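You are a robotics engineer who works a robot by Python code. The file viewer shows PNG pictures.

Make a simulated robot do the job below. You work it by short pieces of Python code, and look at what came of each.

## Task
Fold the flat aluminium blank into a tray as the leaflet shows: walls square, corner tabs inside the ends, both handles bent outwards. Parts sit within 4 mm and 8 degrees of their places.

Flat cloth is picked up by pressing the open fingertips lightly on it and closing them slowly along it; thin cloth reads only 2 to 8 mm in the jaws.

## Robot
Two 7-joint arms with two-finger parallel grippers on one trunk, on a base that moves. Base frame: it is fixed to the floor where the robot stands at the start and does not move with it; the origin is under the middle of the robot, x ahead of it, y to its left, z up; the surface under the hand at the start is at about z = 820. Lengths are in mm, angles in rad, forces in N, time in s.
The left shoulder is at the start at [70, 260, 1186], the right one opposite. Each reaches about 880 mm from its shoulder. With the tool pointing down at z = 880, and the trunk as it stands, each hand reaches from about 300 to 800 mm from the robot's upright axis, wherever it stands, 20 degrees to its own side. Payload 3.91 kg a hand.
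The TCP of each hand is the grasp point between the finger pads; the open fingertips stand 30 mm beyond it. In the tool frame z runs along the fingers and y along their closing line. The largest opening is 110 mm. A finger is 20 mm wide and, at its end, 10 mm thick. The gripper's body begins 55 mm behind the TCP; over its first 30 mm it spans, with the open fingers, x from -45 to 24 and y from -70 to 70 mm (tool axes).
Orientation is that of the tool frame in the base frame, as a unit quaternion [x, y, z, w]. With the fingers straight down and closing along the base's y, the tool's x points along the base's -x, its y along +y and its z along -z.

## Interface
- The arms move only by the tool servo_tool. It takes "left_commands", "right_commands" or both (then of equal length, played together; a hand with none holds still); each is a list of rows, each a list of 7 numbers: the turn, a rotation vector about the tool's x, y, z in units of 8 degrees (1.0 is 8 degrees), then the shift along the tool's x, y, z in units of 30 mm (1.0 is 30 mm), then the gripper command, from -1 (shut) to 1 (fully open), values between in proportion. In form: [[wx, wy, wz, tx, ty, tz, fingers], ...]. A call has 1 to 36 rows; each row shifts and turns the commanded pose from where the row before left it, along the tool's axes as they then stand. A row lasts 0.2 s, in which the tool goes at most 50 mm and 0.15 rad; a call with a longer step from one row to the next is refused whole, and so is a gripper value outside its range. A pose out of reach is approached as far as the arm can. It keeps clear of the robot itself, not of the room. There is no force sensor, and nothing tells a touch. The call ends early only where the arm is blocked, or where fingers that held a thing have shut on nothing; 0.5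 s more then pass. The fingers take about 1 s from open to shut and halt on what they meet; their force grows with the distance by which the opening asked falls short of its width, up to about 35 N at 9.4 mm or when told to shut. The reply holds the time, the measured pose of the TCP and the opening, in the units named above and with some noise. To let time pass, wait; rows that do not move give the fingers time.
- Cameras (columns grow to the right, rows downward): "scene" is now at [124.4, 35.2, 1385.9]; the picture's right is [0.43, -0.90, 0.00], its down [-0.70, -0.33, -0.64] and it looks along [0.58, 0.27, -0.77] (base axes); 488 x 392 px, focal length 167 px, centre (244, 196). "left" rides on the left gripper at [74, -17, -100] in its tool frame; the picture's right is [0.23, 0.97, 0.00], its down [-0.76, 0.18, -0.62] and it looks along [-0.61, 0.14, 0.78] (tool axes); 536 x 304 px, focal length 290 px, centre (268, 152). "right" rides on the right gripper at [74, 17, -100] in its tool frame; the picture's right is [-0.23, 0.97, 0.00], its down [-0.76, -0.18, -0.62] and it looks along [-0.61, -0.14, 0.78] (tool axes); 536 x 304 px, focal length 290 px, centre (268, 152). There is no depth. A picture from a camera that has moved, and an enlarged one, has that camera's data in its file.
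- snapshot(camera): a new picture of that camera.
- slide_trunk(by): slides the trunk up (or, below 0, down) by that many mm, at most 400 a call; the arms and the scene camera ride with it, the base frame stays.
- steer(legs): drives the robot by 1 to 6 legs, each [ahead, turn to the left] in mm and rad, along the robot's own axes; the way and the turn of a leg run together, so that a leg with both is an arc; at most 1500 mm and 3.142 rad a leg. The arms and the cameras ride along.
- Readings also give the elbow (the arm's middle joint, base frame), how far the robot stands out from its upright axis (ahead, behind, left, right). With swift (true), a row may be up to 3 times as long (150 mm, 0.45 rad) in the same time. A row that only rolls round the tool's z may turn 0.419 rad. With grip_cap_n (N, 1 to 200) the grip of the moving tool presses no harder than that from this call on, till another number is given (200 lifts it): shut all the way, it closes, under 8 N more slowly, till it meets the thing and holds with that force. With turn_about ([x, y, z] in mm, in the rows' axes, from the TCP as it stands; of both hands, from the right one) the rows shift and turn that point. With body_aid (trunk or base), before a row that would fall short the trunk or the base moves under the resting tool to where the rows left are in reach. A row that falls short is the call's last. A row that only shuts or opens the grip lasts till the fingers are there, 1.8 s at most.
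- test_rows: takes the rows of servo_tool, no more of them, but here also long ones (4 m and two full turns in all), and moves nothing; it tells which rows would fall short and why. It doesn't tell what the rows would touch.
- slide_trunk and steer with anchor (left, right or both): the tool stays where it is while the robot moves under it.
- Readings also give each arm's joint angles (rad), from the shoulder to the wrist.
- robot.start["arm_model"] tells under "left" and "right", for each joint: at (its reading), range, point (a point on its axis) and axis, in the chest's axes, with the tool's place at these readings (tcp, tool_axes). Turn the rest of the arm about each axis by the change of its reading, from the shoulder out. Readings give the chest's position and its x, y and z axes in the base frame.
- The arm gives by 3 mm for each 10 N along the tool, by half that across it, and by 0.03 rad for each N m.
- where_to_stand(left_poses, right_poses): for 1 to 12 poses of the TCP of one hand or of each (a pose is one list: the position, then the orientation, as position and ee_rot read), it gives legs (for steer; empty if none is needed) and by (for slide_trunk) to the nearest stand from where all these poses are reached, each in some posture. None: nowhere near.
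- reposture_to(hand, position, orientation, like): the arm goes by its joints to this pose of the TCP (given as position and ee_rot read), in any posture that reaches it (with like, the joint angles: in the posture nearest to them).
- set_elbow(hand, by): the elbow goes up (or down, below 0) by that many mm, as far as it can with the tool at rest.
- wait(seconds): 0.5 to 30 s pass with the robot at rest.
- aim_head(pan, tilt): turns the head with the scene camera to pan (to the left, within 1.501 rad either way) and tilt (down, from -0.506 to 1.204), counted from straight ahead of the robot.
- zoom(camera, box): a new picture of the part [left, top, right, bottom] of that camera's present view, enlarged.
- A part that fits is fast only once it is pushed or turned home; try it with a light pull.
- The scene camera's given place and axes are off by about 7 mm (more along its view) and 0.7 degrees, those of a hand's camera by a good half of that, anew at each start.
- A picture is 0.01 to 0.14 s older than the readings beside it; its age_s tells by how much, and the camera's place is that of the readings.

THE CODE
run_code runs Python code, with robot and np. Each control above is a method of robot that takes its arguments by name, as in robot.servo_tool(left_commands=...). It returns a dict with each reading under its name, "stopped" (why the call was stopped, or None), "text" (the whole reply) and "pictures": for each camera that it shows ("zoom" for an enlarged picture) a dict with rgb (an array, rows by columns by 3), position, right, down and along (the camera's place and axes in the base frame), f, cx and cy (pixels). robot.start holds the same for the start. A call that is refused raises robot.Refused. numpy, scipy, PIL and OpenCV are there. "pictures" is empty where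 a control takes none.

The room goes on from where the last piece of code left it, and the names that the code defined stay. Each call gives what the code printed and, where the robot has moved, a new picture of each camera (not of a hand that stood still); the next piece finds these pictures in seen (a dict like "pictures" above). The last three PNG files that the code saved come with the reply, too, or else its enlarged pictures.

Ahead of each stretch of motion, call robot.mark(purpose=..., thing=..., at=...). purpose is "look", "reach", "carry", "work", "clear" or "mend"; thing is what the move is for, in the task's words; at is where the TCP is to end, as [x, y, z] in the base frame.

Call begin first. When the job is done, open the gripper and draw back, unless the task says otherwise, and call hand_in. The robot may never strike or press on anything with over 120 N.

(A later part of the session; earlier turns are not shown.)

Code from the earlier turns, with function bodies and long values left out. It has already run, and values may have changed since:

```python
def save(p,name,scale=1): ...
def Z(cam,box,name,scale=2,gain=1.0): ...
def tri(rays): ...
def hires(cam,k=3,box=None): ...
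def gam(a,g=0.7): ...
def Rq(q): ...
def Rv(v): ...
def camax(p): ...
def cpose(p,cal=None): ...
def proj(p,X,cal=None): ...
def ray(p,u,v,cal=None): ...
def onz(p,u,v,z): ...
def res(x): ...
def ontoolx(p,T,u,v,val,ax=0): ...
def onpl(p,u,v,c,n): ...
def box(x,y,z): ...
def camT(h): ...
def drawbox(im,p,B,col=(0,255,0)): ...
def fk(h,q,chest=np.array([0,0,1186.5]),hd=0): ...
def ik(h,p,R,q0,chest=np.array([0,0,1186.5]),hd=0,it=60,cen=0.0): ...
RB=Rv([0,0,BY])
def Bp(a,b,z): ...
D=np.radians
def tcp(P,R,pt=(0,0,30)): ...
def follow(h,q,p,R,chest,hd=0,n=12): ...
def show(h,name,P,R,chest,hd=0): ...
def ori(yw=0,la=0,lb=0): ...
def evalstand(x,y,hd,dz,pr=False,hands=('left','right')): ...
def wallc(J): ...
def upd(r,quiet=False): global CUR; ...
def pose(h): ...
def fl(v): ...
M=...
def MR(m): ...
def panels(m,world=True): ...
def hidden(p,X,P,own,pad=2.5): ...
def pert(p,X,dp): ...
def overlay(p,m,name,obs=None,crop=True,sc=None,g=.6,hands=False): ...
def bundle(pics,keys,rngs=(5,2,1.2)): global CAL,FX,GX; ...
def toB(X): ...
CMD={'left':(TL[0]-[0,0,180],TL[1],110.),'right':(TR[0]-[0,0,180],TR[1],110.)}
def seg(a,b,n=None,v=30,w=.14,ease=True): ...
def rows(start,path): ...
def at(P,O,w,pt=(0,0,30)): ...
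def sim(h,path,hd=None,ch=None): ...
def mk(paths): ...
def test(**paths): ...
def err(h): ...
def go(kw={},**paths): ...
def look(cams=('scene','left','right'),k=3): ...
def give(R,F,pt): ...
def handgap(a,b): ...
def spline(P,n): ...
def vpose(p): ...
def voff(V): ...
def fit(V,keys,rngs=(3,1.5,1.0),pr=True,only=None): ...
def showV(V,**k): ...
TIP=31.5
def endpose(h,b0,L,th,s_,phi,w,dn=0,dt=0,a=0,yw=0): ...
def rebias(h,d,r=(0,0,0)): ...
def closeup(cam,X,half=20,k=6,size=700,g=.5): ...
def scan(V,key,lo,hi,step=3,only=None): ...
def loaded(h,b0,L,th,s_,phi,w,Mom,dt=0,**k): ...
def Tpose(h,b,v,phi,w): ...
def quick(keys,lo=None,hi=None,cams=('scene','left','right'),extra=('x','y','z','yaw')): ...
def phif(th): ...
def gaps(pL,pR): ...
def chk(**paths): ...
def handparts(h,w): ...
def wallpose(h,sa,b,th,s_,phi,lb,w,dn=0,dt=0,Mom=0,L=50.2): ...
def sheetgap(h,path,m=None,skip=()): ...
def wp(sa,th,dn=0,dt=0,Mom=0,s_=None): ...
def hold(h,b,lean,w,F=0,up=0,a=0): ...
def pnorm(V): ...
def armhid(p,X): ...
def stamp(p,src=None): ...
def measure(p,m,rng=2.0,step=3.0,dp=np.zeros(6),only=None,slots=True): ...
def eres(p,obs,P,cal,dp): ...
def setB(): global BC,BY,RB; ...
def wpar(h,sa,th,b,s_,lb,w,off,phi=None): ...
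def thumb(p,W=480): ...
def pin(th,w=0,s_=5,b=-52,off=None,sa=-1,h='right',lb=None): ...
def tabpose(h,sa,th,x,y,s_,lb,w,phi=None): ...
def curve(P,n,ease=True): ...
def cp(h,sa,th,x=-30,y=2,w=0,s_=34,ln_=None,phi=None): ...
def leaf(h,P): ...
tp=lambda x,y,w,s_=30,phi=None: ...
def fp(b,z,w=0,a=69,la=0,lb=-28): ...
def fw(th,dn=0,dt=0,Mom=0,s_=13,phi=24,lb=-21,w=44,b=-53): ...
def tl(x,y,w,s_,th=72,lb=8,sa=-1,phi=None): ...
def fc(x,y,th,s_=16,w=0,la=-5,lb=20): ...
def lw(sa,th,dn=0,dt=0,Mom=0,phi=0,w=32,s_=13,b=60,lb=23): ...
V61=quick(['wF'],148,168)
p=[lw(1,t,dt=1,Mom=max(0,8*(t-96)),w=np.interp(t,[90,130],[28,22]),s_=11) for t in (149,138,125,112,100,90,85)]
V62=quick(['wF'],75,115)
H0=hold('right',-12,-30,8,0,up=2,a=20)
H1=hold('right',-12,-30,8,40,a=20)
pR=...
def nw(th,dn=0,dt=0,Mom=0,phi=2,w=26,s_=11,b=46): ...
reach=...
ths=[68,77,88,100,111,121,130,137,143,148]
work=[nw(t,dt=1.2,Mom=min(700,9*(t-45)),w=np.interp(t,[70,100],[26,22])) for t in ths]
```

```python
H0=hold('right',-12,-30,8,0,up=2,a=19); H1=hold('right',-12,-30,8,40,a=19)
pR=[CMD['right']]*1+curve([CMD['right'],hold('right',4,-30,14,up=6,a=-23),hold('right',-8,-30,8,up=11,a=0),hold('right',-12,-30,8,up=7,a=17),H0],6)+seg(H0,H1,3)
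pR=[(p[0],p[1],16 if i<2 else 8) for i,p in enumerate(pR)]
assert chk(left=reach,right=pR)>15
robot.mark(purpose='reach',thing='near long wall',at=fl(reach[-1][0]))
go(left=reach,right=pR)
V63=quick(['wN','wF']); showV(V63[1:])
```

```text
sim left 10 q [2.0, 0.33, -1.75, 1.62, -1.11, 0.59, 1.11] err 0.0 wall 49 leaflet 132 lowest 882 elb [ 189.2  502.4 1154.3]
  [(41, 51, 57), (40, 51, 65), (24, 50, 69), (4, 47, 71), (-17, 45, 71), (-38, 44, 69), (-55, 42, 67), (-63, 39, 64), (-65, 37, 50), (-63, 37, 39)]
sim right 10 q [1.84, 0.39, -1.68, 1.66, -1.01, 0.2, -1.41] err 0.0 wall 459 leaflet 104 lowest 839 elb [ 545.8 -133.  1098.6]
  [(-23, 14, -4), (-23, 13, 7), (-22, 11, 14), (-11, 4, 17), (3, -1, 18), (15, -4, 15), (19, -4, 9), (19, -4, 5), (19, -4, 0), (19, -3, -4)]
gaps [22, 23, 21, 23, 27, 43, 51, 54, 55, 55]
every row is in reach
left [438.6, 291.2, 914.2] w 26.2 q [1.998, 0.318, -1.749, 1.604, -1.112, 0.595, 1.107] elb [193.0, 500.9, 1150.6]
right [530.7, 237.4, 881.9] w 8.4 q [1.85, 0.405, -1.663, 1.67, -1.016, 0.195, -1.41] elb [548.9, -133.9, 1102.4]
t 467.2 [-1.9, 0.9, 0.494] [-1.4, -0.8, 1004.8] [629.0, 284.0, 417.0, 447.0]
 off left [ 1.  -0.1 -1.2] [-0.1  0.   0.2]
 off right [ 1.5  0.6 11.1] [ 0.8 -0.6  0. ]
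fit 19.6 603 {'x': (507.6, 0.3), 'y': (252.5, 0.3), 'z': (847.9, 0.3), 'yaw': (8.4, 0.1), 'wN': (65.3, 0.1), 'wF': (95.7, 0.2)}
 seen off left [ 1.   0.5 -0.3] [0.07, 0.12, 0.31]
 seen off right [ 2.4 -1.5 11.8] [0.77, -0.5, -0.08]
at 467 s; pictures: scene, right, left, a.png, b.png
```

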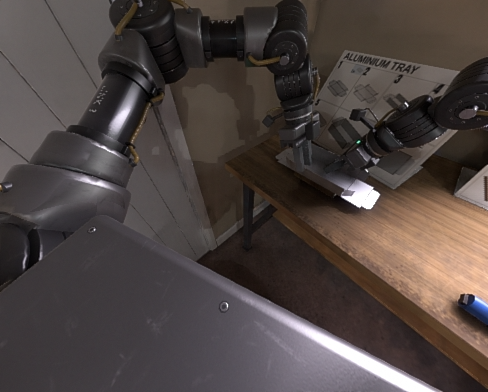

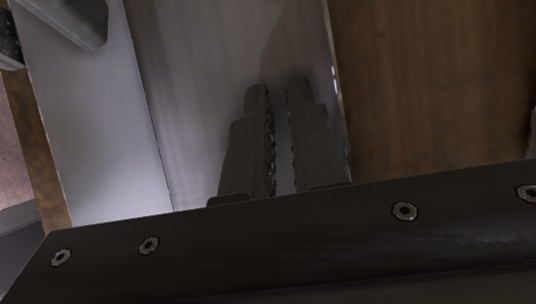

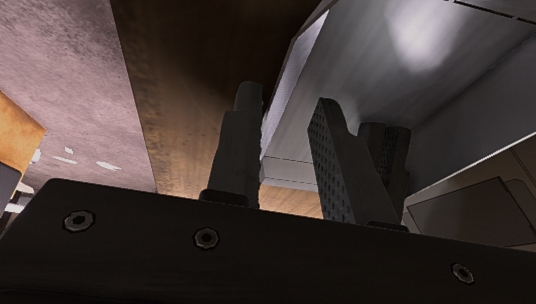

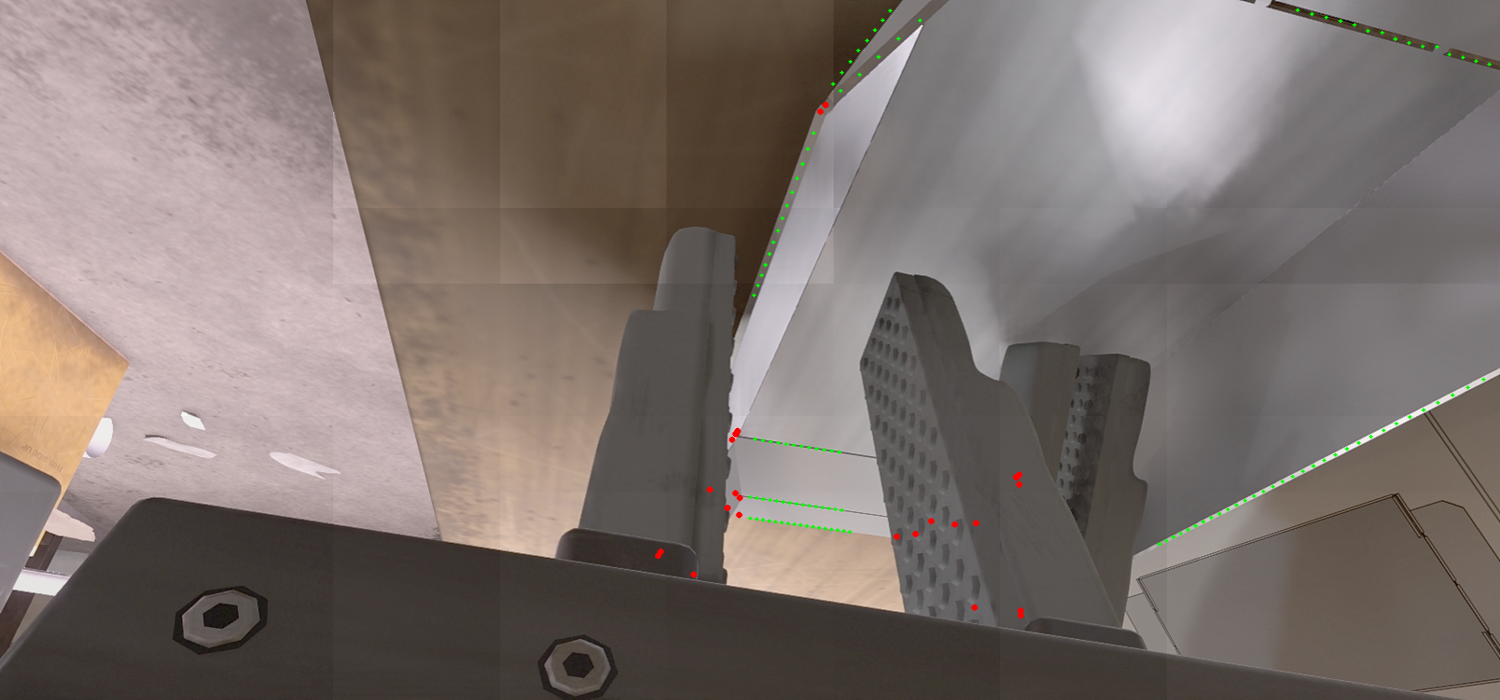

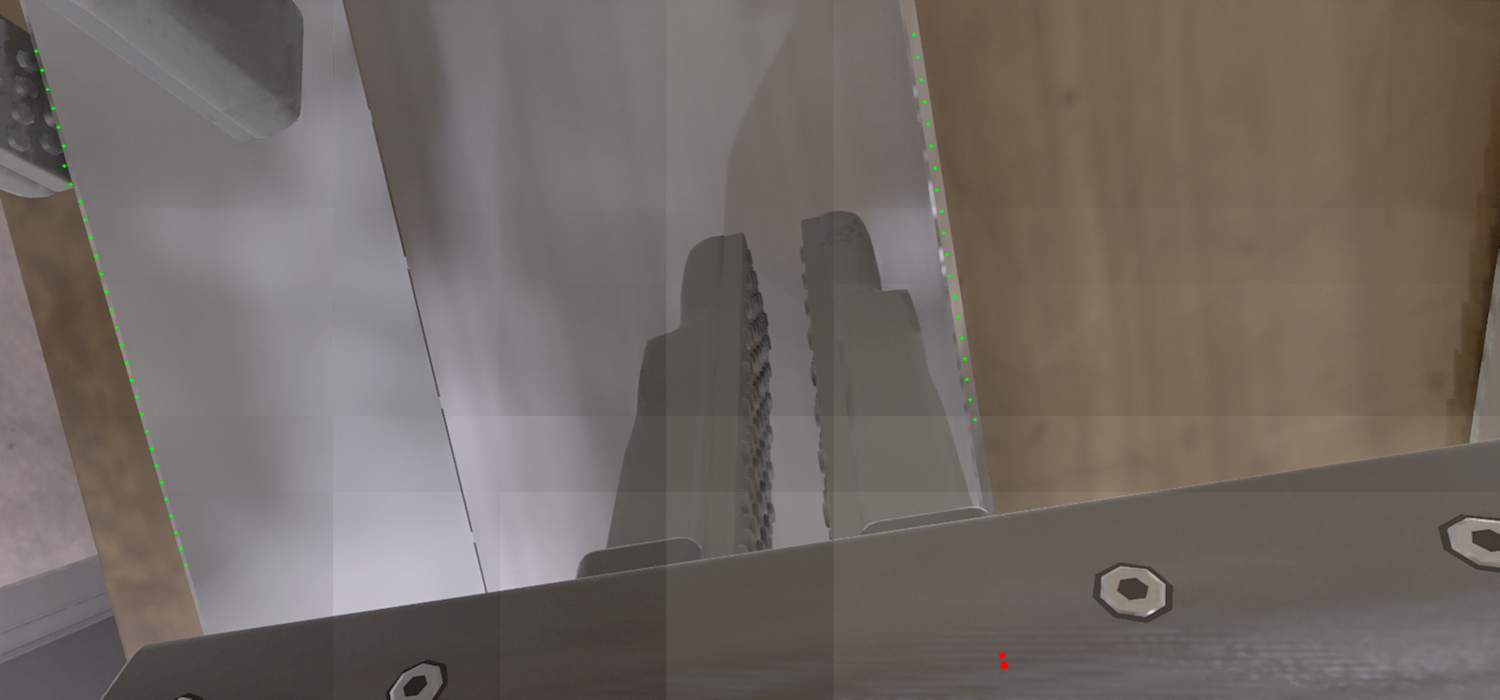

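```python
assert chk(left=work)>15
robot.mark(purpose='work',thing='near long wall',at=fl(work[-1][0]))
go(left=work)
M['wN']=149; M['tNL']=15; M['tNR']=15
V64=quick(['wN'],125,165); scan(V64,'eL',-24,3); scan(V64,'eR',-24,3); fit(V64,['x','y','z','yaw','wN','tNL','tNR','eL','eR'],rngs=(2.5,1.5,1)); showV(V64[:2])
```

```text
sim left 10 q [1.97, 0.19, -1.85, 1.32, -1.1, 0.67, 0.95] err 0.0 wall 55 leaflet 150 lowest 864 elb [ 226.5  463.2 1144.2]
  [(-55, 37, 41), (-47, 37, 43), (-38, 37, 44), (-30, 37, 43), (-22, 37, 40), (-16, 37, 36), (-11, 37, 31), (-8, 37, 28), (-5, 37, 24), (-4, 37, 21)]
gaps [50, 46, 41, 38, 35, 32, 30, 28, 26, 24]
every row is in reach
left [497.4, 299.5, 899.6] w 21.4 q [1.97, 0.166, -1.855, 1.285, -1.115, 0.695, 0.927] elb [233.1, 460.8, 1144.8]
right [530.8, 237.6, 881.9] w 8.4 q [1.848, 0.403, -1.663, 1.667, -1.016, 0.197, -1.41] elb [547.4, -131.8, 1101.2]
t 469.6 [-1.9, 0.9, 0.494] [-1.9, -0.8, 1004.8] [652.0, 284.0, 370.0, 447.0]
 off left [1.5 0.2 2.3] [ 0.1  0.6 -0.1]
 off right [ 1.6  0.8 11.1] [ 0.8 -0.4 -0.1]
wN [(236, 155.0), (229, 152.0), (188, 158.0), (185, 149.0)]
fit 60.6 696 {'x': (507.9, 0.3), 'y': (252.4, 0.3), 'z': (846.5, 0.3), 'yaw': (8.4, 0.1), 'wN': (153.6, 0.2)}
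 seen off left [0.4 1.3 1.3] [0.04, 0.57, 0.06]
 seen off right [ 2.6 -0.2 11.3] [0.82, -0.4, -0.22]
eL [(33, 0.0), (33, -3.0), (21, 3.0), (16, -6.0)]
eR [(54, -3.0), (50, 0.0), (34, -6.0), (34, -9.0)]
fit 32.2 705 {'x': (507.3, 0.3), 'y': (252.2, 0.3), 'z': (847.3, 0.3), 'yaw': (8.4, 0.1), 'wN': (154.4, 0.2), 'tNL': (11.6, 0.8), 'tNR': (13.9, 1.3), 'eL': (-2.4, 0.2), 'eR': (-2.5, 0.2)}
 seen off left [-0.   1.1  1.9] [0.09, 0.57, 0.02]
 seen off right [ 2.1 -0.2 11.6] [0.81, -0.37, -0.23]
at 470 s; pictures: scene, left, a.png, b.png
```

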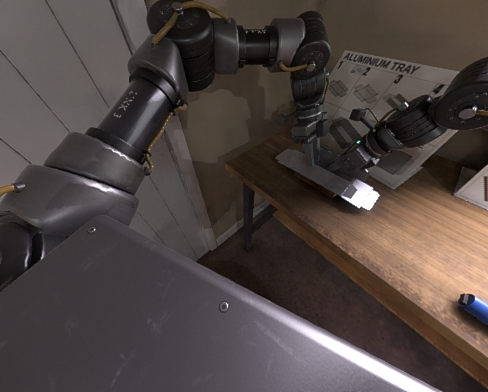

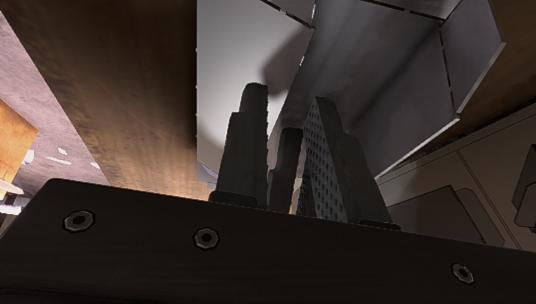

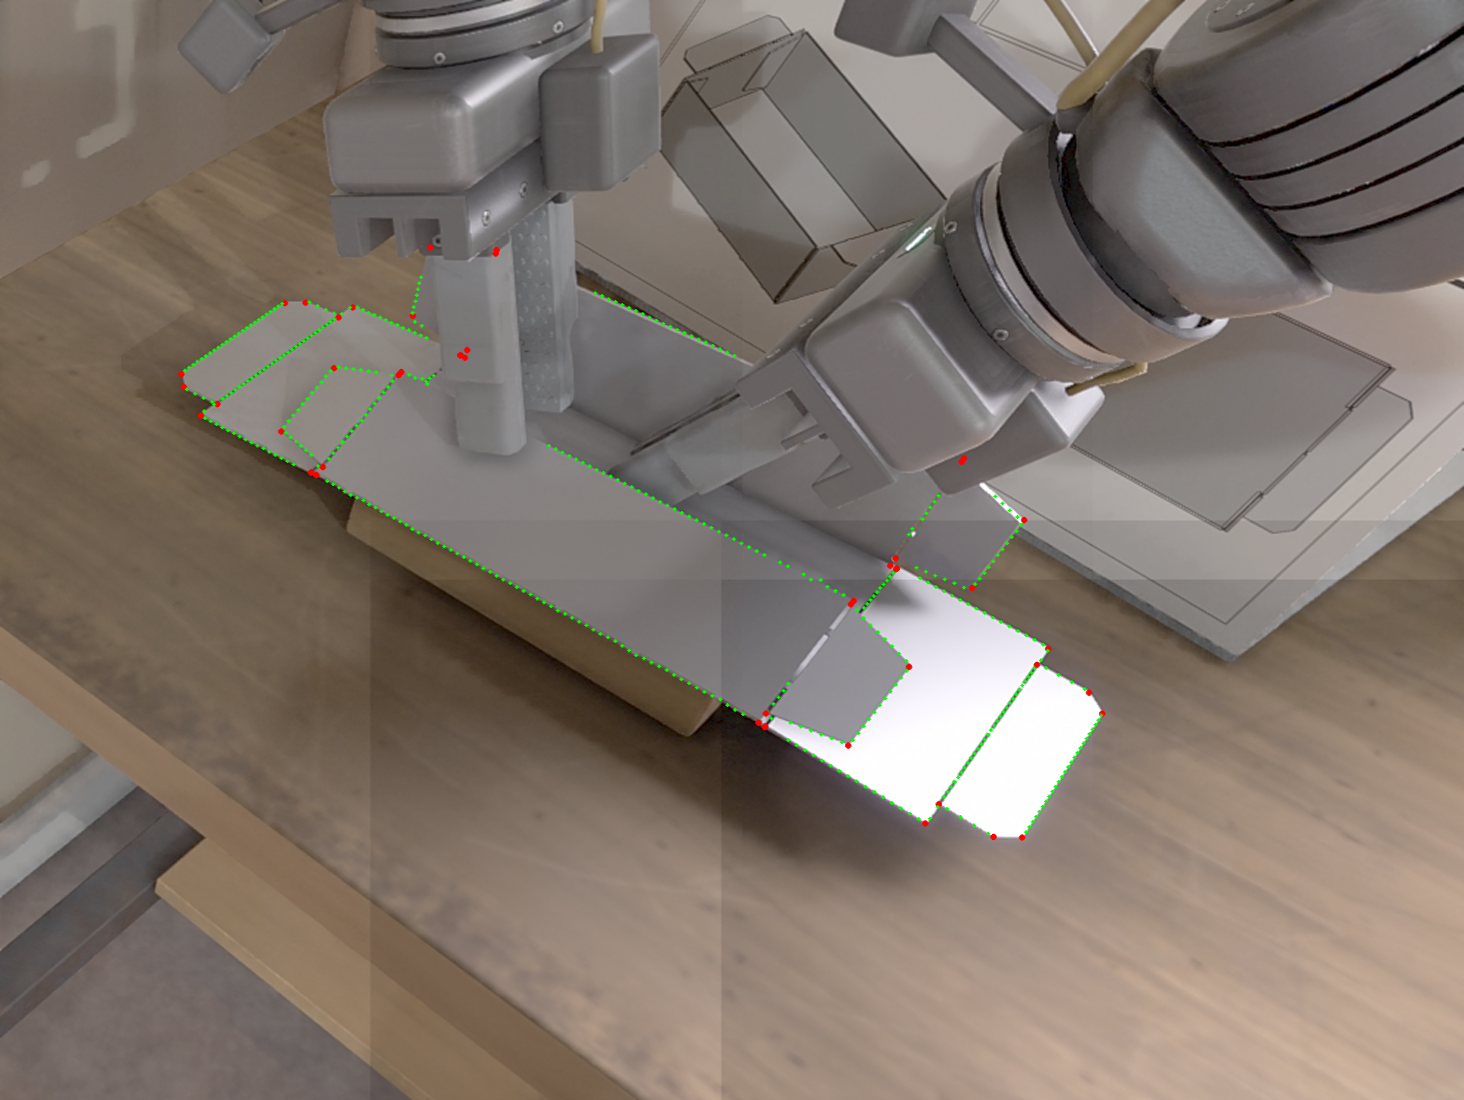

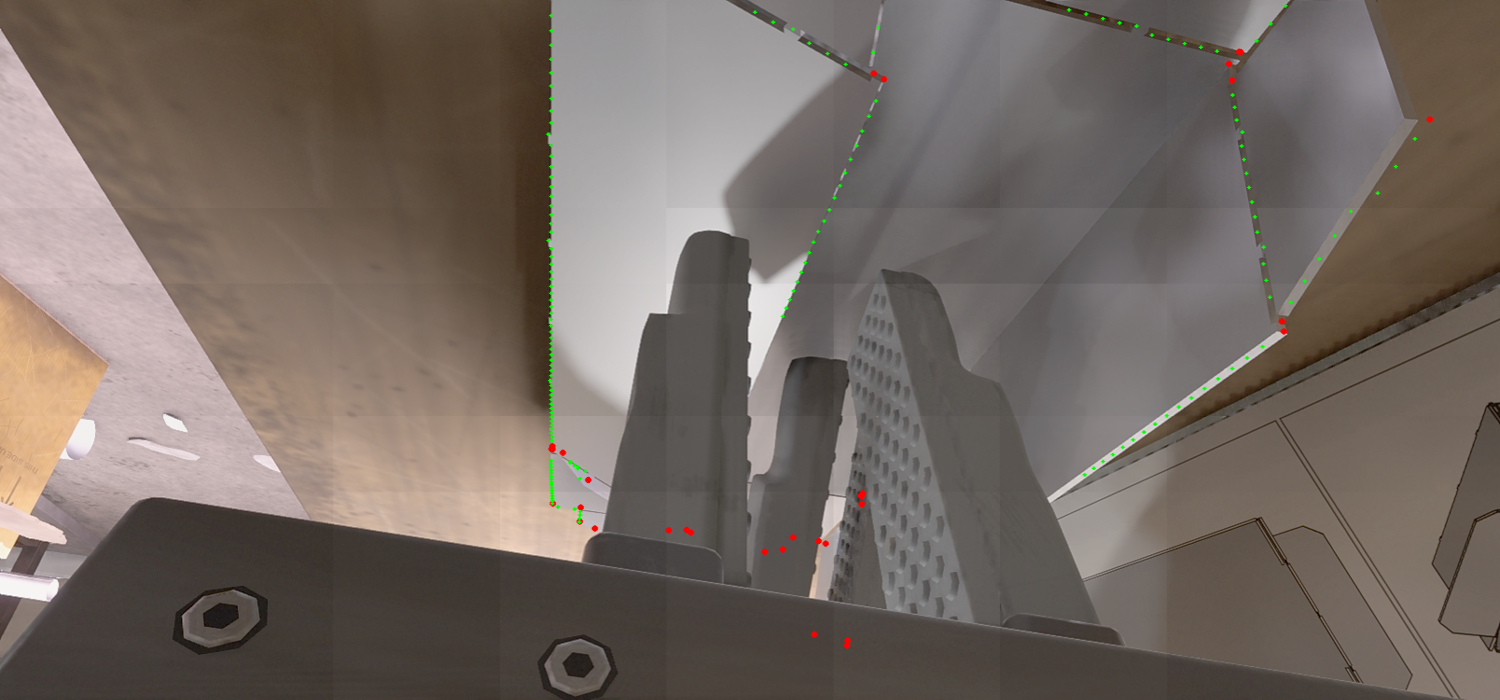

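```python
go(left=[nw(152,dt=1.2,Mom=700,w=22)]); upd(robot.wait(seconds=20),True)
M['wN']=159
V65=quick(['wN'],150,168); fit(V65,['x','y','z','yaw','wN','tNL','tNR','eL','eR'],rngs=(2.5,1.5,1))
p=[nw(t,dt=1,Mom=max(0,8*(t-96)),w=np.interp(t,[90,130],[28,22])) for t in (146,136,124,112,100,90,84)]
chk(left=p); go(left=p)
V66=quick(['wN'],75,115); fit(V66,['x','y','z','yaw','wN','wF','tNL','tNR','tFL','tFR','eL','eR'],rngs=(3,1.5,1)); showV(V66[:1])
```

```text
left [496.8, 299.8, 898.3] w 21.4 q [1.965, 0.166, -1.855, 1.283, -1.112, 0.689, 0.925] elb [229.1, 460.8, 1142.8]
right [530.8, 237.6, 881.9] w 8.4 q [1.848, 0.403, -1.663, 1.667, -1.016, 0.197, -1.41] elb [547.4, -131.8, 1101.2]
t 470.3 [-1.9, 0.9, 0.494] [-1.9, -0.7, 1004.8] [653.0, 284.0, 370.0, 447.0]
 off left [-0.2  0.6  3.5] [ 0.1  0.5 -0.1]
 off right [ 1.6  0.8 11.1] [ 0.8 -0.4 -0.1]
wN [(243, 159.0), (230, 162.0), (226, 156.0), (205, 153.0)]
fit 34.4 703 {'x': (507.3, 0.3), 'y': (252.8, 0.3), 'z': (847.2, 0.3), 'yaw': (8.4, 0.0), 'wN': (159.0, 0.2)}
 seen off left [0.2 1.4 1.5] [0.14, 0.42, 0.14]
 seen off right [ 2.1  0.2 11.7] [0.87, -0.37, -0.29]
fit 30.0 711 {'x': (507.4, 0.3), 'y': (252.8, 0.3), 'z': (847.1, 0.3), 'yaw': (8.3, 0.1), 'wN': (159.2, 0.2), 'tNL': (8.9, 0.8), 'tNR': (10.0, 1.1), 'eL': (-2.4, 0.2), 'eR': (-2.5, 0.2)}
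 seen off left [0.3 1.4 1.4] [0.17, 0.41, 0.12]
 seen off right [ 2.2  0.2 11.6] [0.86, -0.37, -0.3]
sim left 7 q [2.0, 0.27, -1.77, 1.49, -1.13, 0.63, 1.04] err 0.0 wall 66 leaflet 153 lowest 867 elb [ 201.5  487.3 1155.9]
  [(-5, 37, 24), (-10, 37, 30), (-16, 37, 36), (-22, 37, 41), (-30, 37, 44), (-36, 37, 44), (-41, 37, 44)]
gaps [26, 29, 32, 35, 38, 40, 41]
every row is in reach
left [460.0, 294.4, 921.6] w 28.0 q [2.002, 0.262, -1.765, 1.482, -1.143, 0.635, 1.03] elb [202.4, 484.9, 1156.2]
right [530.3, 237.5, 882.1] w 8.4 q [1.848, 0.403, -1.663, 1.667, -1.016, 0.197, -1.408] elb [547.4, -131.8, 1101.2]
t 492.1 [-1.9, 0.9, 0.494] [-1.4, -0.6, 1004.8] [629.0, 284.0, 400.0, 447.0]
 off left [ 0.8 -0.1  1.2] [ 0.2 -0.2  0.1]
 off right [ 1.1  0.7 11.3] [ 0.9 -0.3 -0.2]
wN [(162, 99.0), (161, 96.0), (100, 108.0), (99, 105.0)]
fit 30.0 604 {'x': (507.3, 0.3), 'y': (252.7, 0.3), 'z': (847.9, 0.3), 'yaw': (8.4, 0.1), 'wN': (97.6, 0.2)}
 seen off left [0.5 0.1 0.4] [0.41, 0.06, 0.11]
 seen off right [ 2.3  0.2 11.4] [0.9, -0.31, -0.26]
fit 21.9 618 {'x': (507.3, 0.3), 'y': (252.8, 0.3), 'z': (848.0, 0.3), 'yaw': (8.3, 0.1), 'wN': (97.4, 0.2), 'wF': (96.1, 0.2), 'tNL': (2.2, 1.8), 'tNR': (29.0, 0.8), 'tFL': (21.4, 13.5), 'tFR': (11.8, 1.1), 'eL': (-2.5, 0.2), 'eR': (-2.2, 0.2)}
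 seen off left [0.5 0.1 0.3] [0.32, 0.05, 0.08]
 seen off right [ 2.   0.2 11.3] [0.9, -0.31, -0.27]
at 493 s; pictures: scene, left, a.png
```

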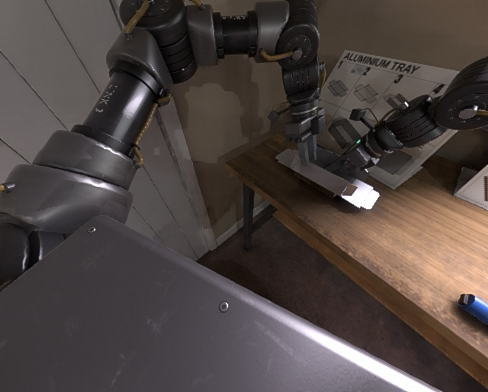

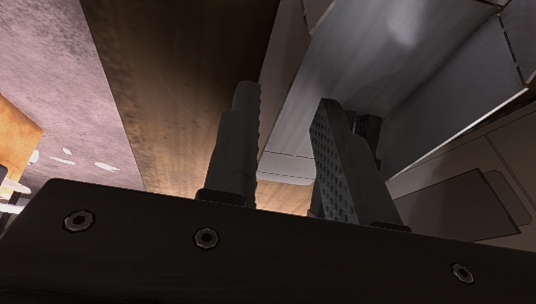

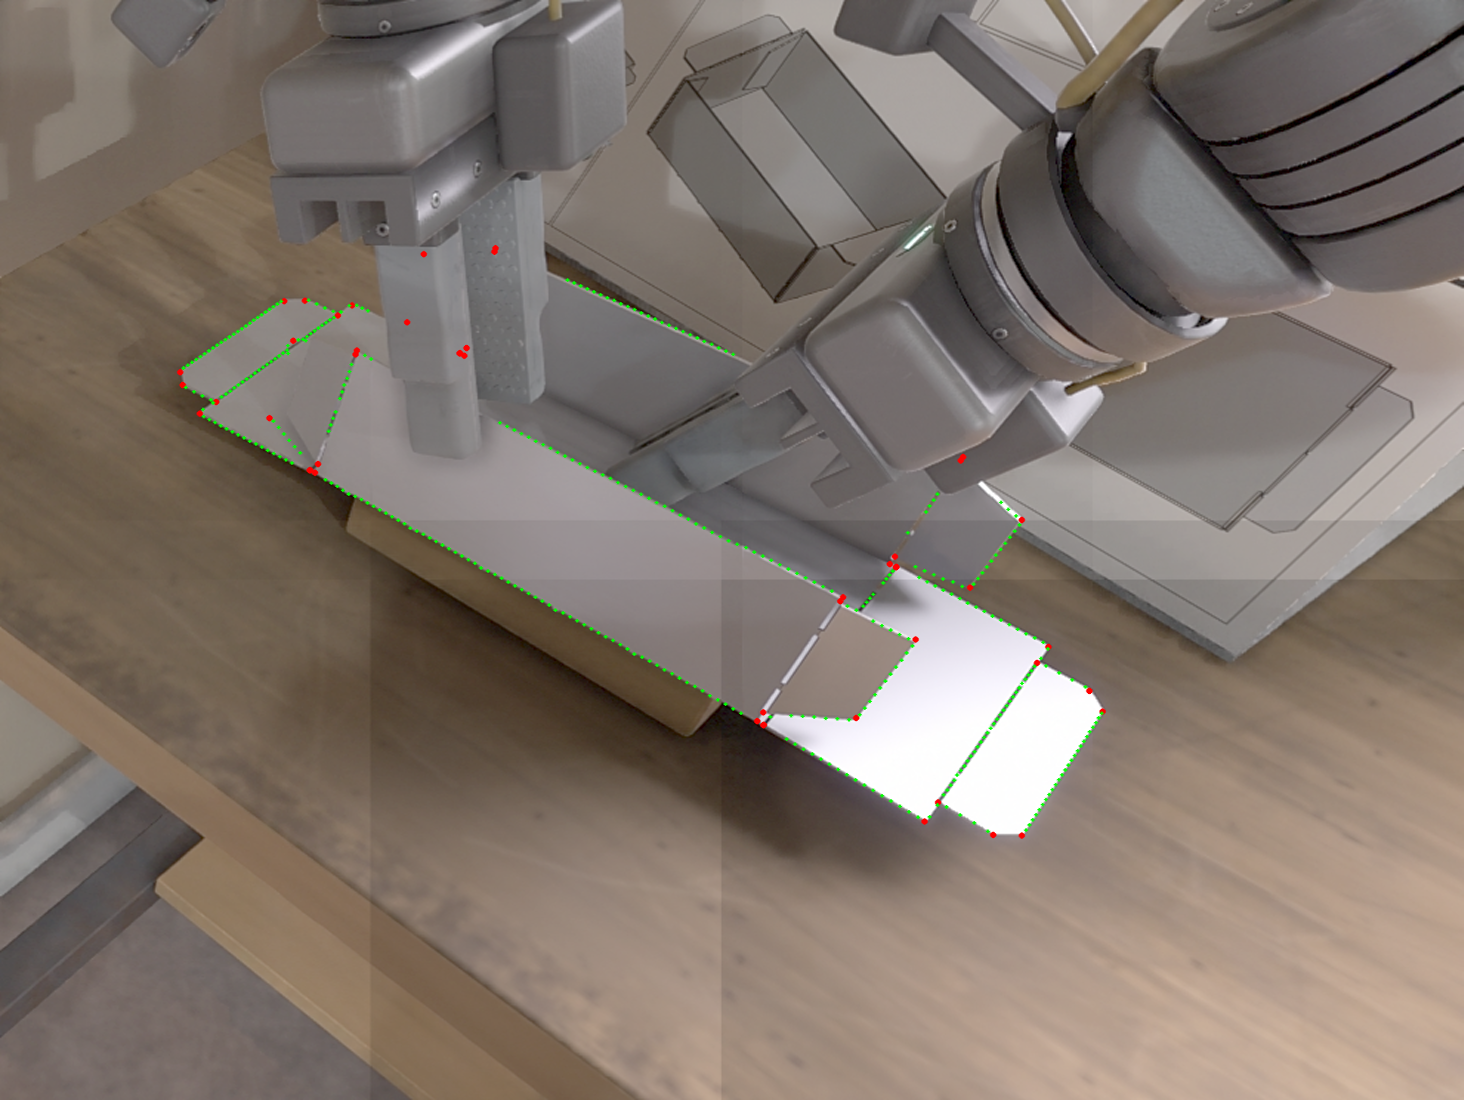

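```python
M['x'],M['y'],M['yaw']=507.4,252.6,8.35; setB(); M['tFL']=12; M['tNL']=24
def tt(h,x,w,z=27,ln_=12): return Tpose(h,83+x,z,ln_,w)
reach=curve([CMD['left'],at((-28,55,54),(-90,-1,19),60,(-10,0,TIP)),tt('left',2,104,59,14),tt('left',16,104,50),tt('left',17,104,27)],9)
reach=[(p[0],p[1],w) for p,w in zip(reach,[45,65,85,104,104,104,104,104,104])]
tabs=lambda h:[tt(h,x,w) for x,w in ((16,90),(14,76),(12,62),(10,48),(7,48),(2,48),(-5,48),(-13,50),(-21,60),(-27,72),(-30,82))]+[tt(h,-30,82)]*5
work=tabs('left')
chk(left=reach+work); print(sheetgap('left',reach))
def ep(h,th,L,s_,phi,w,dn=0,dt=0,Mom=0,a=0,la=0):
    """closing along b; outer pad against the end flap: its edge at radius L lies s_ up the pad"""
    sg=1 if h=='left' else -1; f=np.array([np.sin(D(phi)),np.cos(D(phi))]); n=np.array([-f[1],f[0]])
    e=np.array([np.cos(D(th)),np.sin(D(th))]); tg=np.array([-e[1],e[0]]); T=L*e-s_*f+(dn-.75)*n+dt*tg
    pt=np.array([0,sg*max(w,1)/2,TIP]); p,R,_=at((a,sg*(85+T[0]),T[1]-1),(0,la,sg*phi),w,pt); F=Mom/L
    return (p+give(R,(0,sg*tg[0]*F,tg[1]*F),pt-[0,0,s_]),R,w)
print(ori(0,0,0).T@RB)
for h in ('left','right'):
    for phi in (30,22):
        P=seg(CMD[h],ep(h,-2,72,12,phi,44,-4),16); sim(h,P); P+=[ep(h,t,50,0,phi,0) for t in range(10,155,8)]; sim(h,P)
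```

```text
sim left 25 q [2.05, 0.07, -1.97, 1.2, -1.23, 0.72, 0.84] err 0.1 wall 69 leaflet 130 lowest 872 elb [ 240.1  421.3 1167.8]
  [(-38, 45, 47), (-33, 56, 50), (-27, 67, 53), (-15, 78, 56), (-3, 88, 58), (0, 101, 56), (0, 109, 47), (0, 110, 37), (0, 110, 26), (0, 109, 26), (0, 107, 26), (0, 105, 26), (0, 103, 26), (0, 100, 26), (0, 95, 26), (0, 88, 26), (0, 80, 26), (0, 72, 26), (0, 66, 26), (0, 63, 26), (0, 63, 26), (0, 63, 26), (0, 63, 26), (0, 63, 26), (0, 63, 26)]
gaps [47, 53, 55, 55, 59, 68, 75, 78, 80, 79, 77, 75, 73, 70, 65, 58, 51, 43, 37, 34, 34, 34, 34, 34, 34]
every row is in reach
['15 tipm/wN', '21 tipm/wN', '19 tipp/wF', '4 tipp/wF', '9 tipp/wF', '14 tipp/wF', '11 tipp/tFL', '10 tipp/tFL', '9 tipp/tFL']
[[-1. -0.  0.]
 [ 0.  1.  0.]
 [ 0.  0. -1.]]
sim left 16 q [1.81, 0.29, -1.72, 1.0, -1.41, 0.72, 2.02] err 0.0 wall 53 leaflet 160 lowest 828 elb [ 218.7  501.7 1088. ]
sim left 35 q [1.81, 0.2, -1.56, 1.14, -1.38, 0.61, 2.28] err 0.1 wall 53 leaflet 157 lowest 828 elb [ 238.  475. 1093.]
sim left 16 q [1.85, 0.25, -1.75, 1.04, -1.42, 0.63, 2.07] err 0.0 wall 58 leaflet 161 lowest 829 elb [ 225.  489. 1101.]
sim left 35 q [1.88, 0.14, -1.65, 1.14, -1.4, 0.59, 2.32] err 0.1 wall 58 leaflet 158 lowest 829 elb [ 245.7  451.6 1116.7]
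sim right 16 q [1.99, 0.73, -1.85, 2.02, -0.91, 0.22, -2.96] err 0.1 wall 480 leaflet 95 lowest 828 elb [ 538.6 -267.2 1119. ]
sim right 35 q [1.99, 0.48, -1.81, 1.83, -0.9, 0.25, -2.87] err 0.1 wall 480 leaflet 95 lowest 828 elb [ 537.  -173.7 1141.4]
sim right 16 q [2.04, 0.62, -1.89, 1.97, -0.99, 0.27, -2.93] err 0.0 wall 479 leaflet 96 lowest 829 elb [ 535.4 -231.2 1143.1]
sim right 35 q [2.05, 0.37, -1.85, 1.75, -0.99, 0.34, -2.87] err 0.1 wall 479 leaflet 96 lowest 829 elb [ 523.2 -138.8 1164.1]
at 493 s; pictures: scene
```

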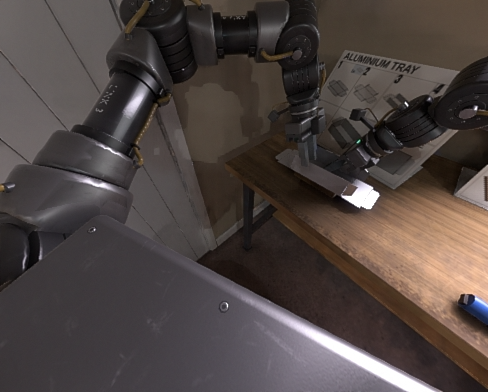

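```python
reach=curve([CMD['left'],at((-32,50,58),(-90,-1,20),60,(-10,0,TIP)),tt('left',0,104,62,14),tt('left',16,104,50),tt('left',17,104,27)],9)
reach=[(p[0],p[1],w) for p,w in zip(reach,[40,58,80,104,104,104,104,104,104])]
chk(left=reach); print(sheetgap('left',reach))
robot.mark(purpose='reach',thing='left corner tabs',at=fl(reach[-1][0]))
go(left=reach)
V67=quick(['wN','wF','tNL','tFL']); showV(V67[1:2])
```

```text
sim left 9 q [2.05, 0.12, -2.04, 1.17, -1.23, 0.76, 0.74] err 0.0 wall 69 leaflet 130 lowest 872 elb [ 228.6  440.7 1168.8]
  [(-38, 45, 49), (-34, 55, 54), (-27, 66, 57), (-14, 76, 60), (-2, 87, 61), (0, 101, 58), (0, 109, 48), (0, 110, 37), (0, 110, 26)]
gaps [48, 54, 55, 54, 58, 67, 75, 78, 80]
every row is in reach
['14 tipm/wN', '20 tipm/wN', '22 tipp/wF', '7 tipp/wF', '13 tipp/wF', '15 tipp/wF', '11 tipp/tFL', '10 tipp/tFL', '9 tipp/tFL']
left [491.8, 367.4, 904.6] w 103.9 q [2.059, 0.11, -2.066, 1.164, -1.201, 0.782, 0.75] elb [230.6, 437.0, 1171.1]
right [530.3, 237.6, 882.1] w 8.4 q [1.847, 0.403, -1.663, 1.669, -1.014, 0.195, -1.41] elb [548.4, -135.0, 1104.3]
t 494.9 [-1.9, 0.9, 0.494] [-0.3, -2.0, 1006.9] [679.0, 284.0, 356.0, 447.0]
 off left [ 1.2 -0.5  0.2] [-0.   0.1 -0.1]
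 off right [ 1.1  0.9 11.3] [ 0.9 -0.3 -0.2]
fit 31.5 724 {'x': (507.5, 0.3), 'y': (253.0, 0.3), 'z': (847.4, 0.3), 'yaw': (8.3, 0.0), 'wN': (96.2, 0.2), 'wF': (96.1, 0.2), 'tNL': (24.0, 0.4), 'tFL': (12.0, 0.4)}
 seen off left [ 0.9  0.3 -0.5] [-0.17, 0.2, 0.03]
 seen off right [ 2.1  0.5 10.8] [0.9, -0.22, -0.28]
at 495 s; pictures: scene, left, a.png
```

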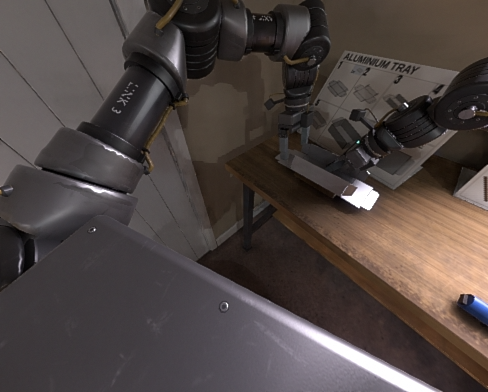

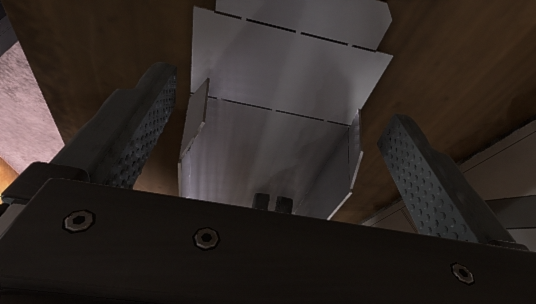

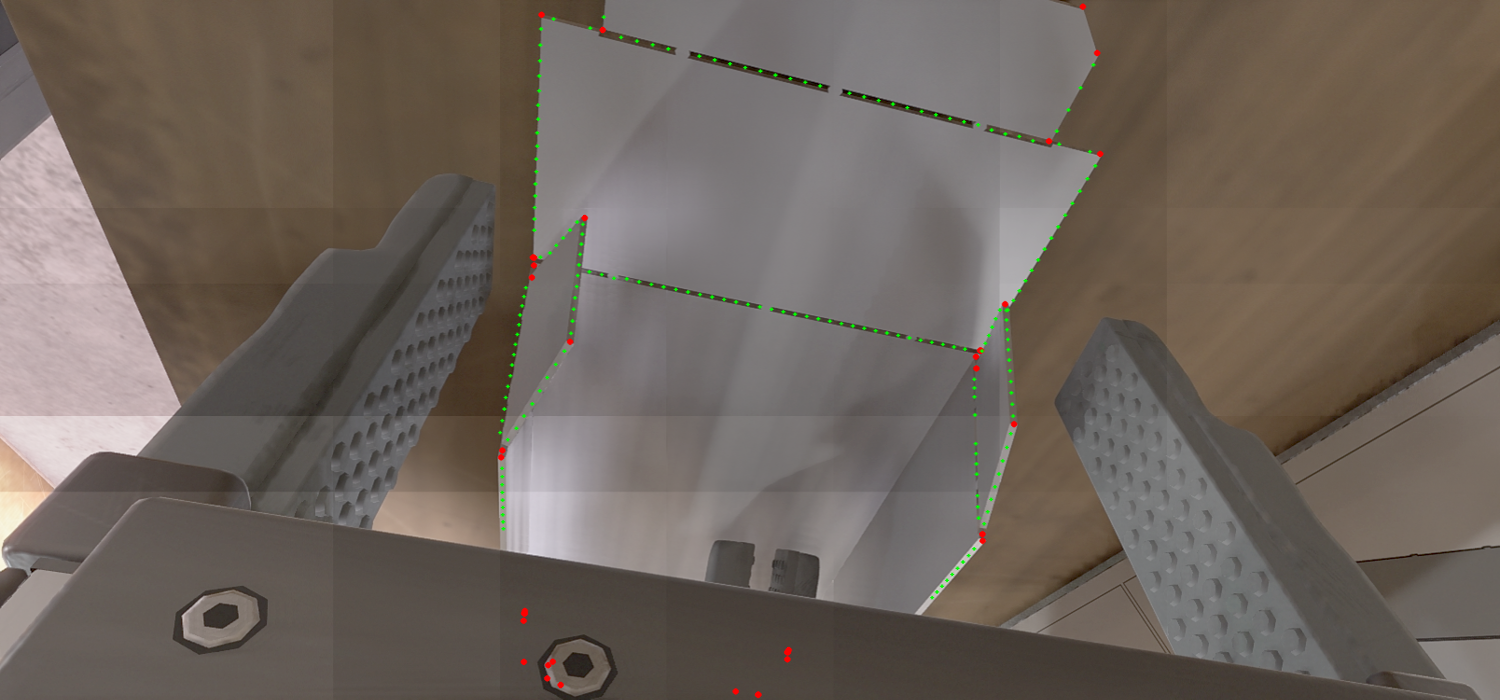

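```python
rebias('left',[.9,0,0])
chk(left=work)
robot.mark(purpose='work',thing='left corner tabs',at=fl(work[-1][0]))
go(left=work)
M.update(tNL=160,tFL=160,wN=72,wF=72)
V68=look(); fit(V68,[],rngs=(3,1.2),pr=False)
for k in ('wN','wF'): scan(V68,k,55,95,2)
for k in ('tNL','tFL'): scan(V68,k,120,175)
fit(V68,['x','y','z','yaw','wN','wF','tNL','tFL'],rngs=(2.5,1.5,1)); showV(V68[:2])
```

```text
sim left 16 q [2.05, 0.07, -1.99, 1.21, -1.2, 0.73, 0.86] err 0.1 wall 116 leaflet 130 lowest 872 elb [ 239.5  421.5 1171.6]
  [(0, 109, 26), (0, 107, 26), (0, 105, 26), (0, 103, 26), (0, 100, 26), (0, 95, 26), (0, 88, 26), (0, 80, 26), (0, 72, 26), (0, 66, 26), (0, 63, 26), (0, 63, 26), (0, 63, 26), (0, 63, 26), (0, 63, 26), (0, 63, 26)]
gaps [79, 77, 75, 73, 70, 65, 58, 50, 43, 37, 34, 34, 34, 34, 34, 34]
every row is in reach
left [497.2, 322.4, 905.3] w 80.9 q [2.053, 0.051, -2.002, 1.18, -1.211, 0.747, 0.838] elb [241.8, 418.8, 1168.9]
right [530.2, 237.6, 882.1] w 8.4 q [1.847, 0.405, -1.663, 1.669, -1.014, 0.195, -1.41] elb [550.9, -133.8, 1102.6]
t 498.2 [-1.9, 0.9, 0.494] [-0.5, -1.7, 1006.9] [660.0, 284.0, 331.0, 447.0]
 off left [0.  1.2 0.9] [-0.   0.2 -0.1]
 off right [ 1.   0.9 11.3] [ 0.9 -0.3 -0.2]
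wN [(144, 73.0), (122, 75.0), (102, 71.0), (99, 69.0)]
wF [(51, 69.0), (50, 73.0), (49, 71.0), (45, 75.0)]
tNL [(10, 162.0), (10, 159.0), (7, 165.0), (7, 156.0)]
tFL [(15, 144.0), (15, 141.0), (15, 135.0), (14, 138.0)]
fit 19.6 542 {'x': (507.1, 0.3), 'y': (253.1, 0.3), 'z': (847.9, 0.3), 'yaw': (8.3, 0.1), 'wN': (73.7, 0.2), 'wF': (71.8, 0.5), 'tNL': (163.2, 1.2), 'tFL': (153.2, 2.7)}
 seen off left [0.2 1.4 0.9] [0.24, 0.27, -0.03]
 seen off right [ 1.4  0.4 11. ] [0.92, -0.24, -0.24]
at 498 s; pictures: scene, left, a.png, b.png
```

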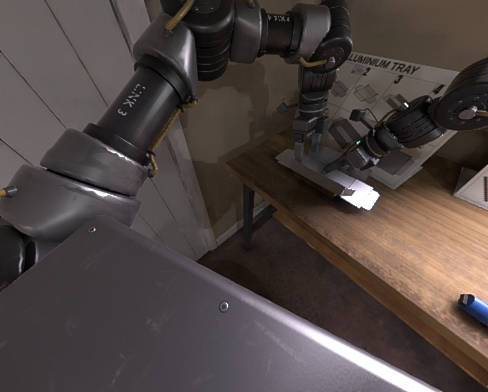

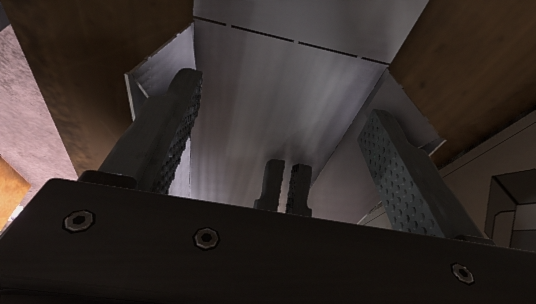

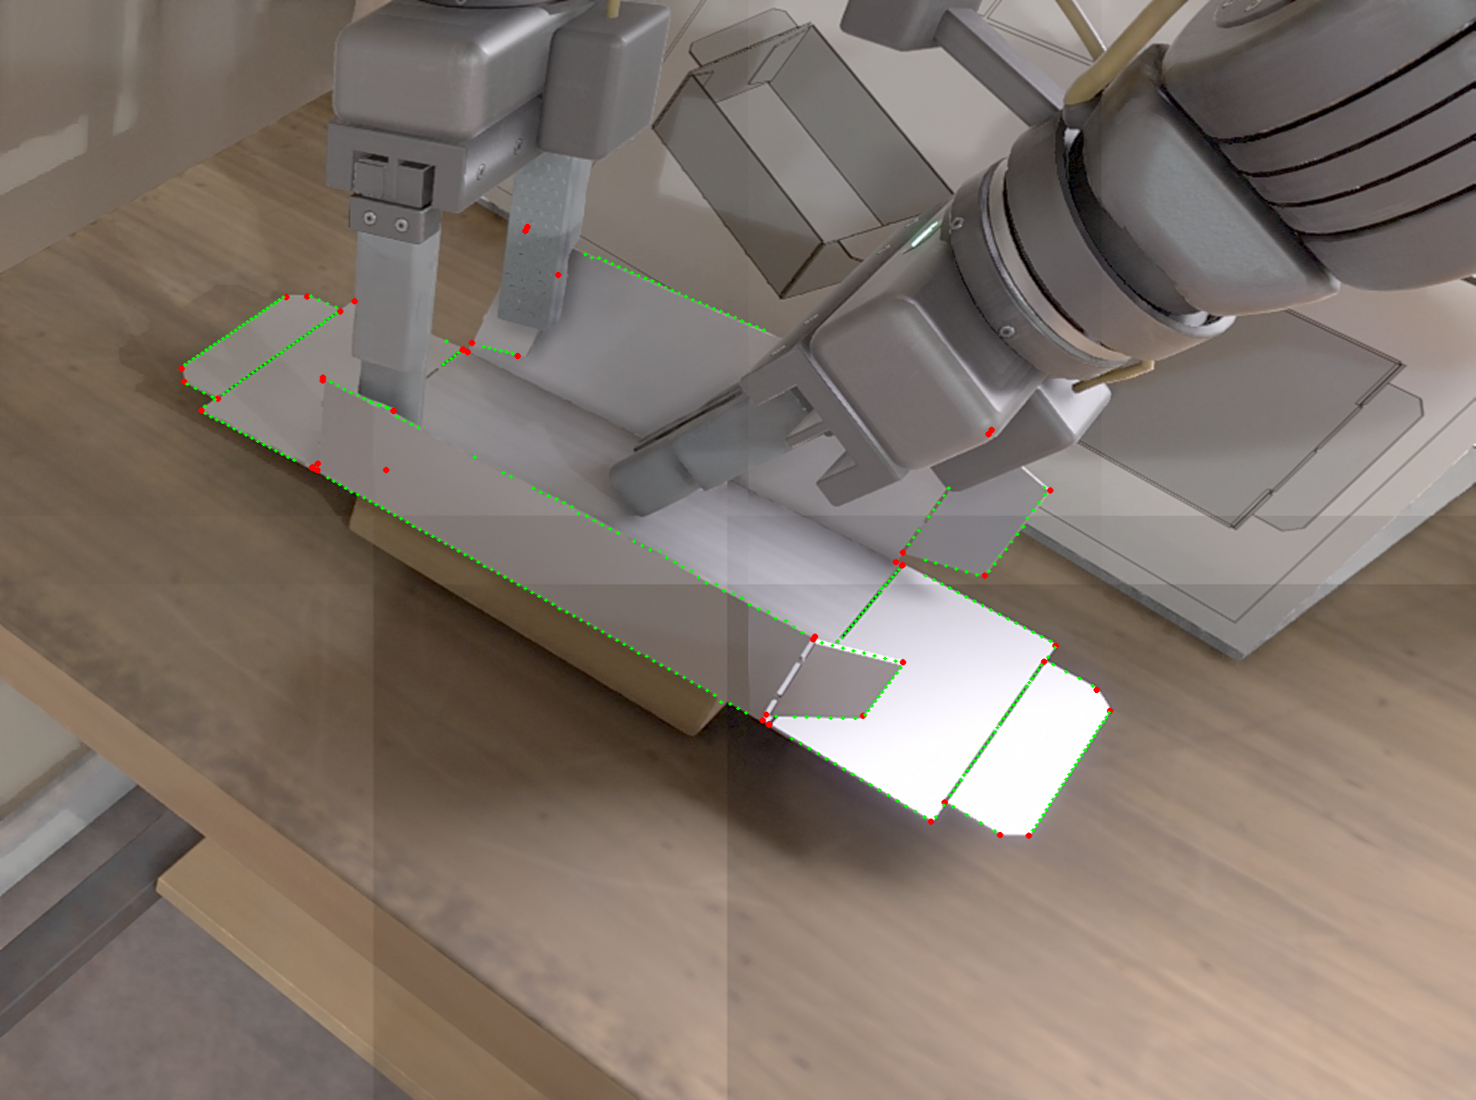

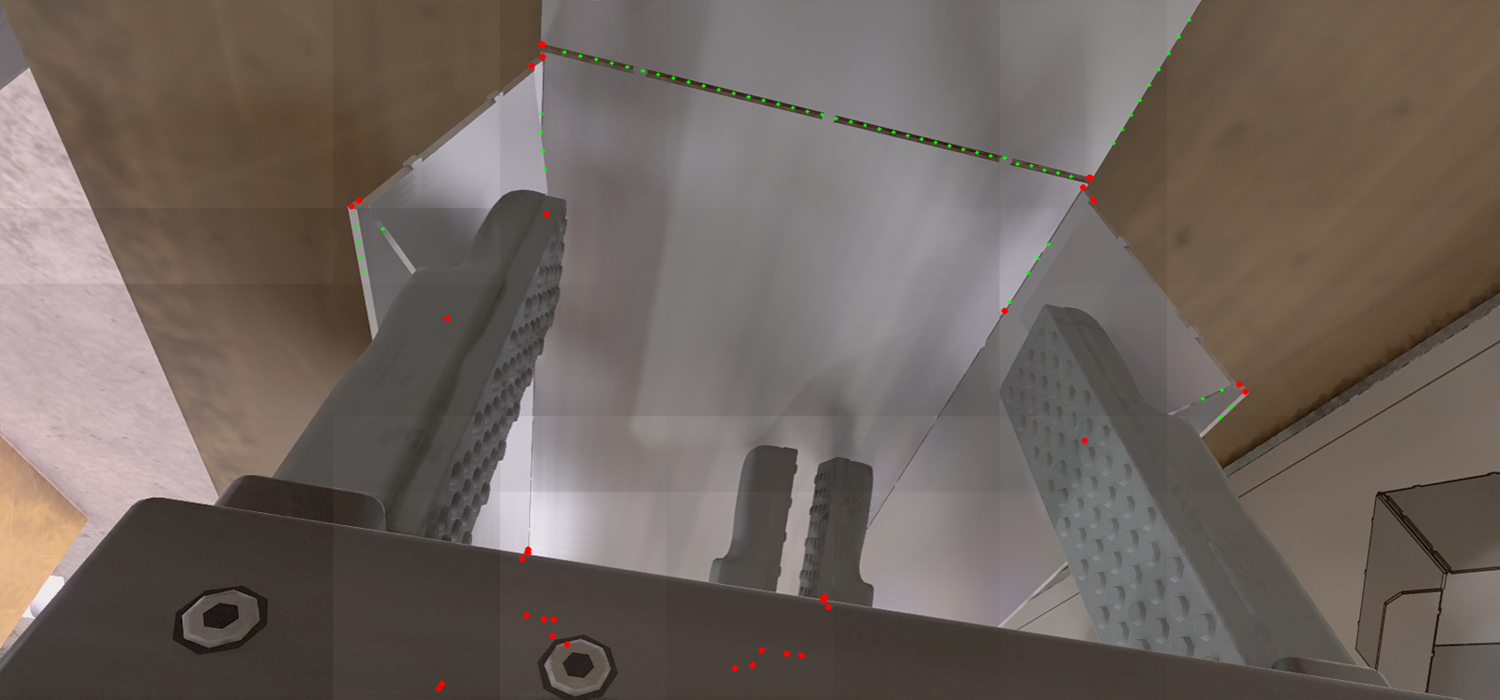

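```python
PE=27
e0=ep('left',-2.5,72,12,PE,44,-4)
mid=at((0,125,52),(-38,0,20),44)
out=[CMD['left']]*6+[tt('left',-29,66,29),tt('left',-27,50,34),tt('left',-23,40,42)]
reach=out+curve([out[-1],at((0,84,56),(-76,0,14),40),mid,ep('left',-2.5,72,-14,PE,44,-6),e0],15)
m2=dict(M,tNL=90,tFL=90,wN=76,wF=76)
chk(left=reach); print(sheetgap('left',reach[8:],m2))
robot.mark(purpose='reach',thing='left end',at=fl(e0[0]))
go(left=reach)
M.update(m2)
V69=look(); fit(V69,[],rngs=(3,1.2),pr=False)
for k in ('wN','wF'): scan(V69,k,65,95,2)
for k in ('tNL','tFL'): scan(V69,k,60,120)
fit(V69,['x','y','z','yaw','wN','wF','tNL','tFL','eL'],rngs=(2.5,1.5,1)); showV(V69[:2])
```

```text
sim left 24 q [1.82, 0.28, -1.72, 1.02, -1.41, 0.68, 2.04] err 0.1 wall 57 leaflet 130 lowest 828 elb [ 220.9  498.  1093. ]
  [(0, 63, 26), (0, 63, 26), (0, 63, 26), (0, 63, 26), (0, 63, 26), (0, 63, 26), (0, 64, 28), (0, 66, 33), (0, 70, 41), (0, 75, 48), (0, 80, 54), (0, 87, 56), (0, 95, 56), (0, 103, 55), (0, 112, 54), (0, 121, 53), (0, 128, 51), (0, 135, 46), (0, 142, 39), (0, 147, 31), (0, 150, 22), (0, 150, 14), (0, 144, 4), (0, 137, -6)]
Traceback (most recent call last):
  File "code108", line 7, in <module>
    chk(left=reach); print(sheetgap('left',reach[8:],m2))
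    ~~~^^^^^^^^^^^^
  File "code41", line 6, in chk
    rw=np.array(rows(CMD[h],v)); assert np.linalg.norm(rw[:,3:6],axis=1).max()*30<49 and np.linalg.norm(rw[:,:3],axis=1).max()*D(8)<.149,'step'
                                        ^^^^^^^^^^^^^^^^^^^^^^^^^^^^^^^^^^^^^^^^^^^^^^^^^^^^^^^^^^^^^^^^^^^^^^^^^^^^^^^^^^^^^^^^^^^^^^^^
AssertionError: step
at 498 s; pictures: none, as the robot has not moved
```

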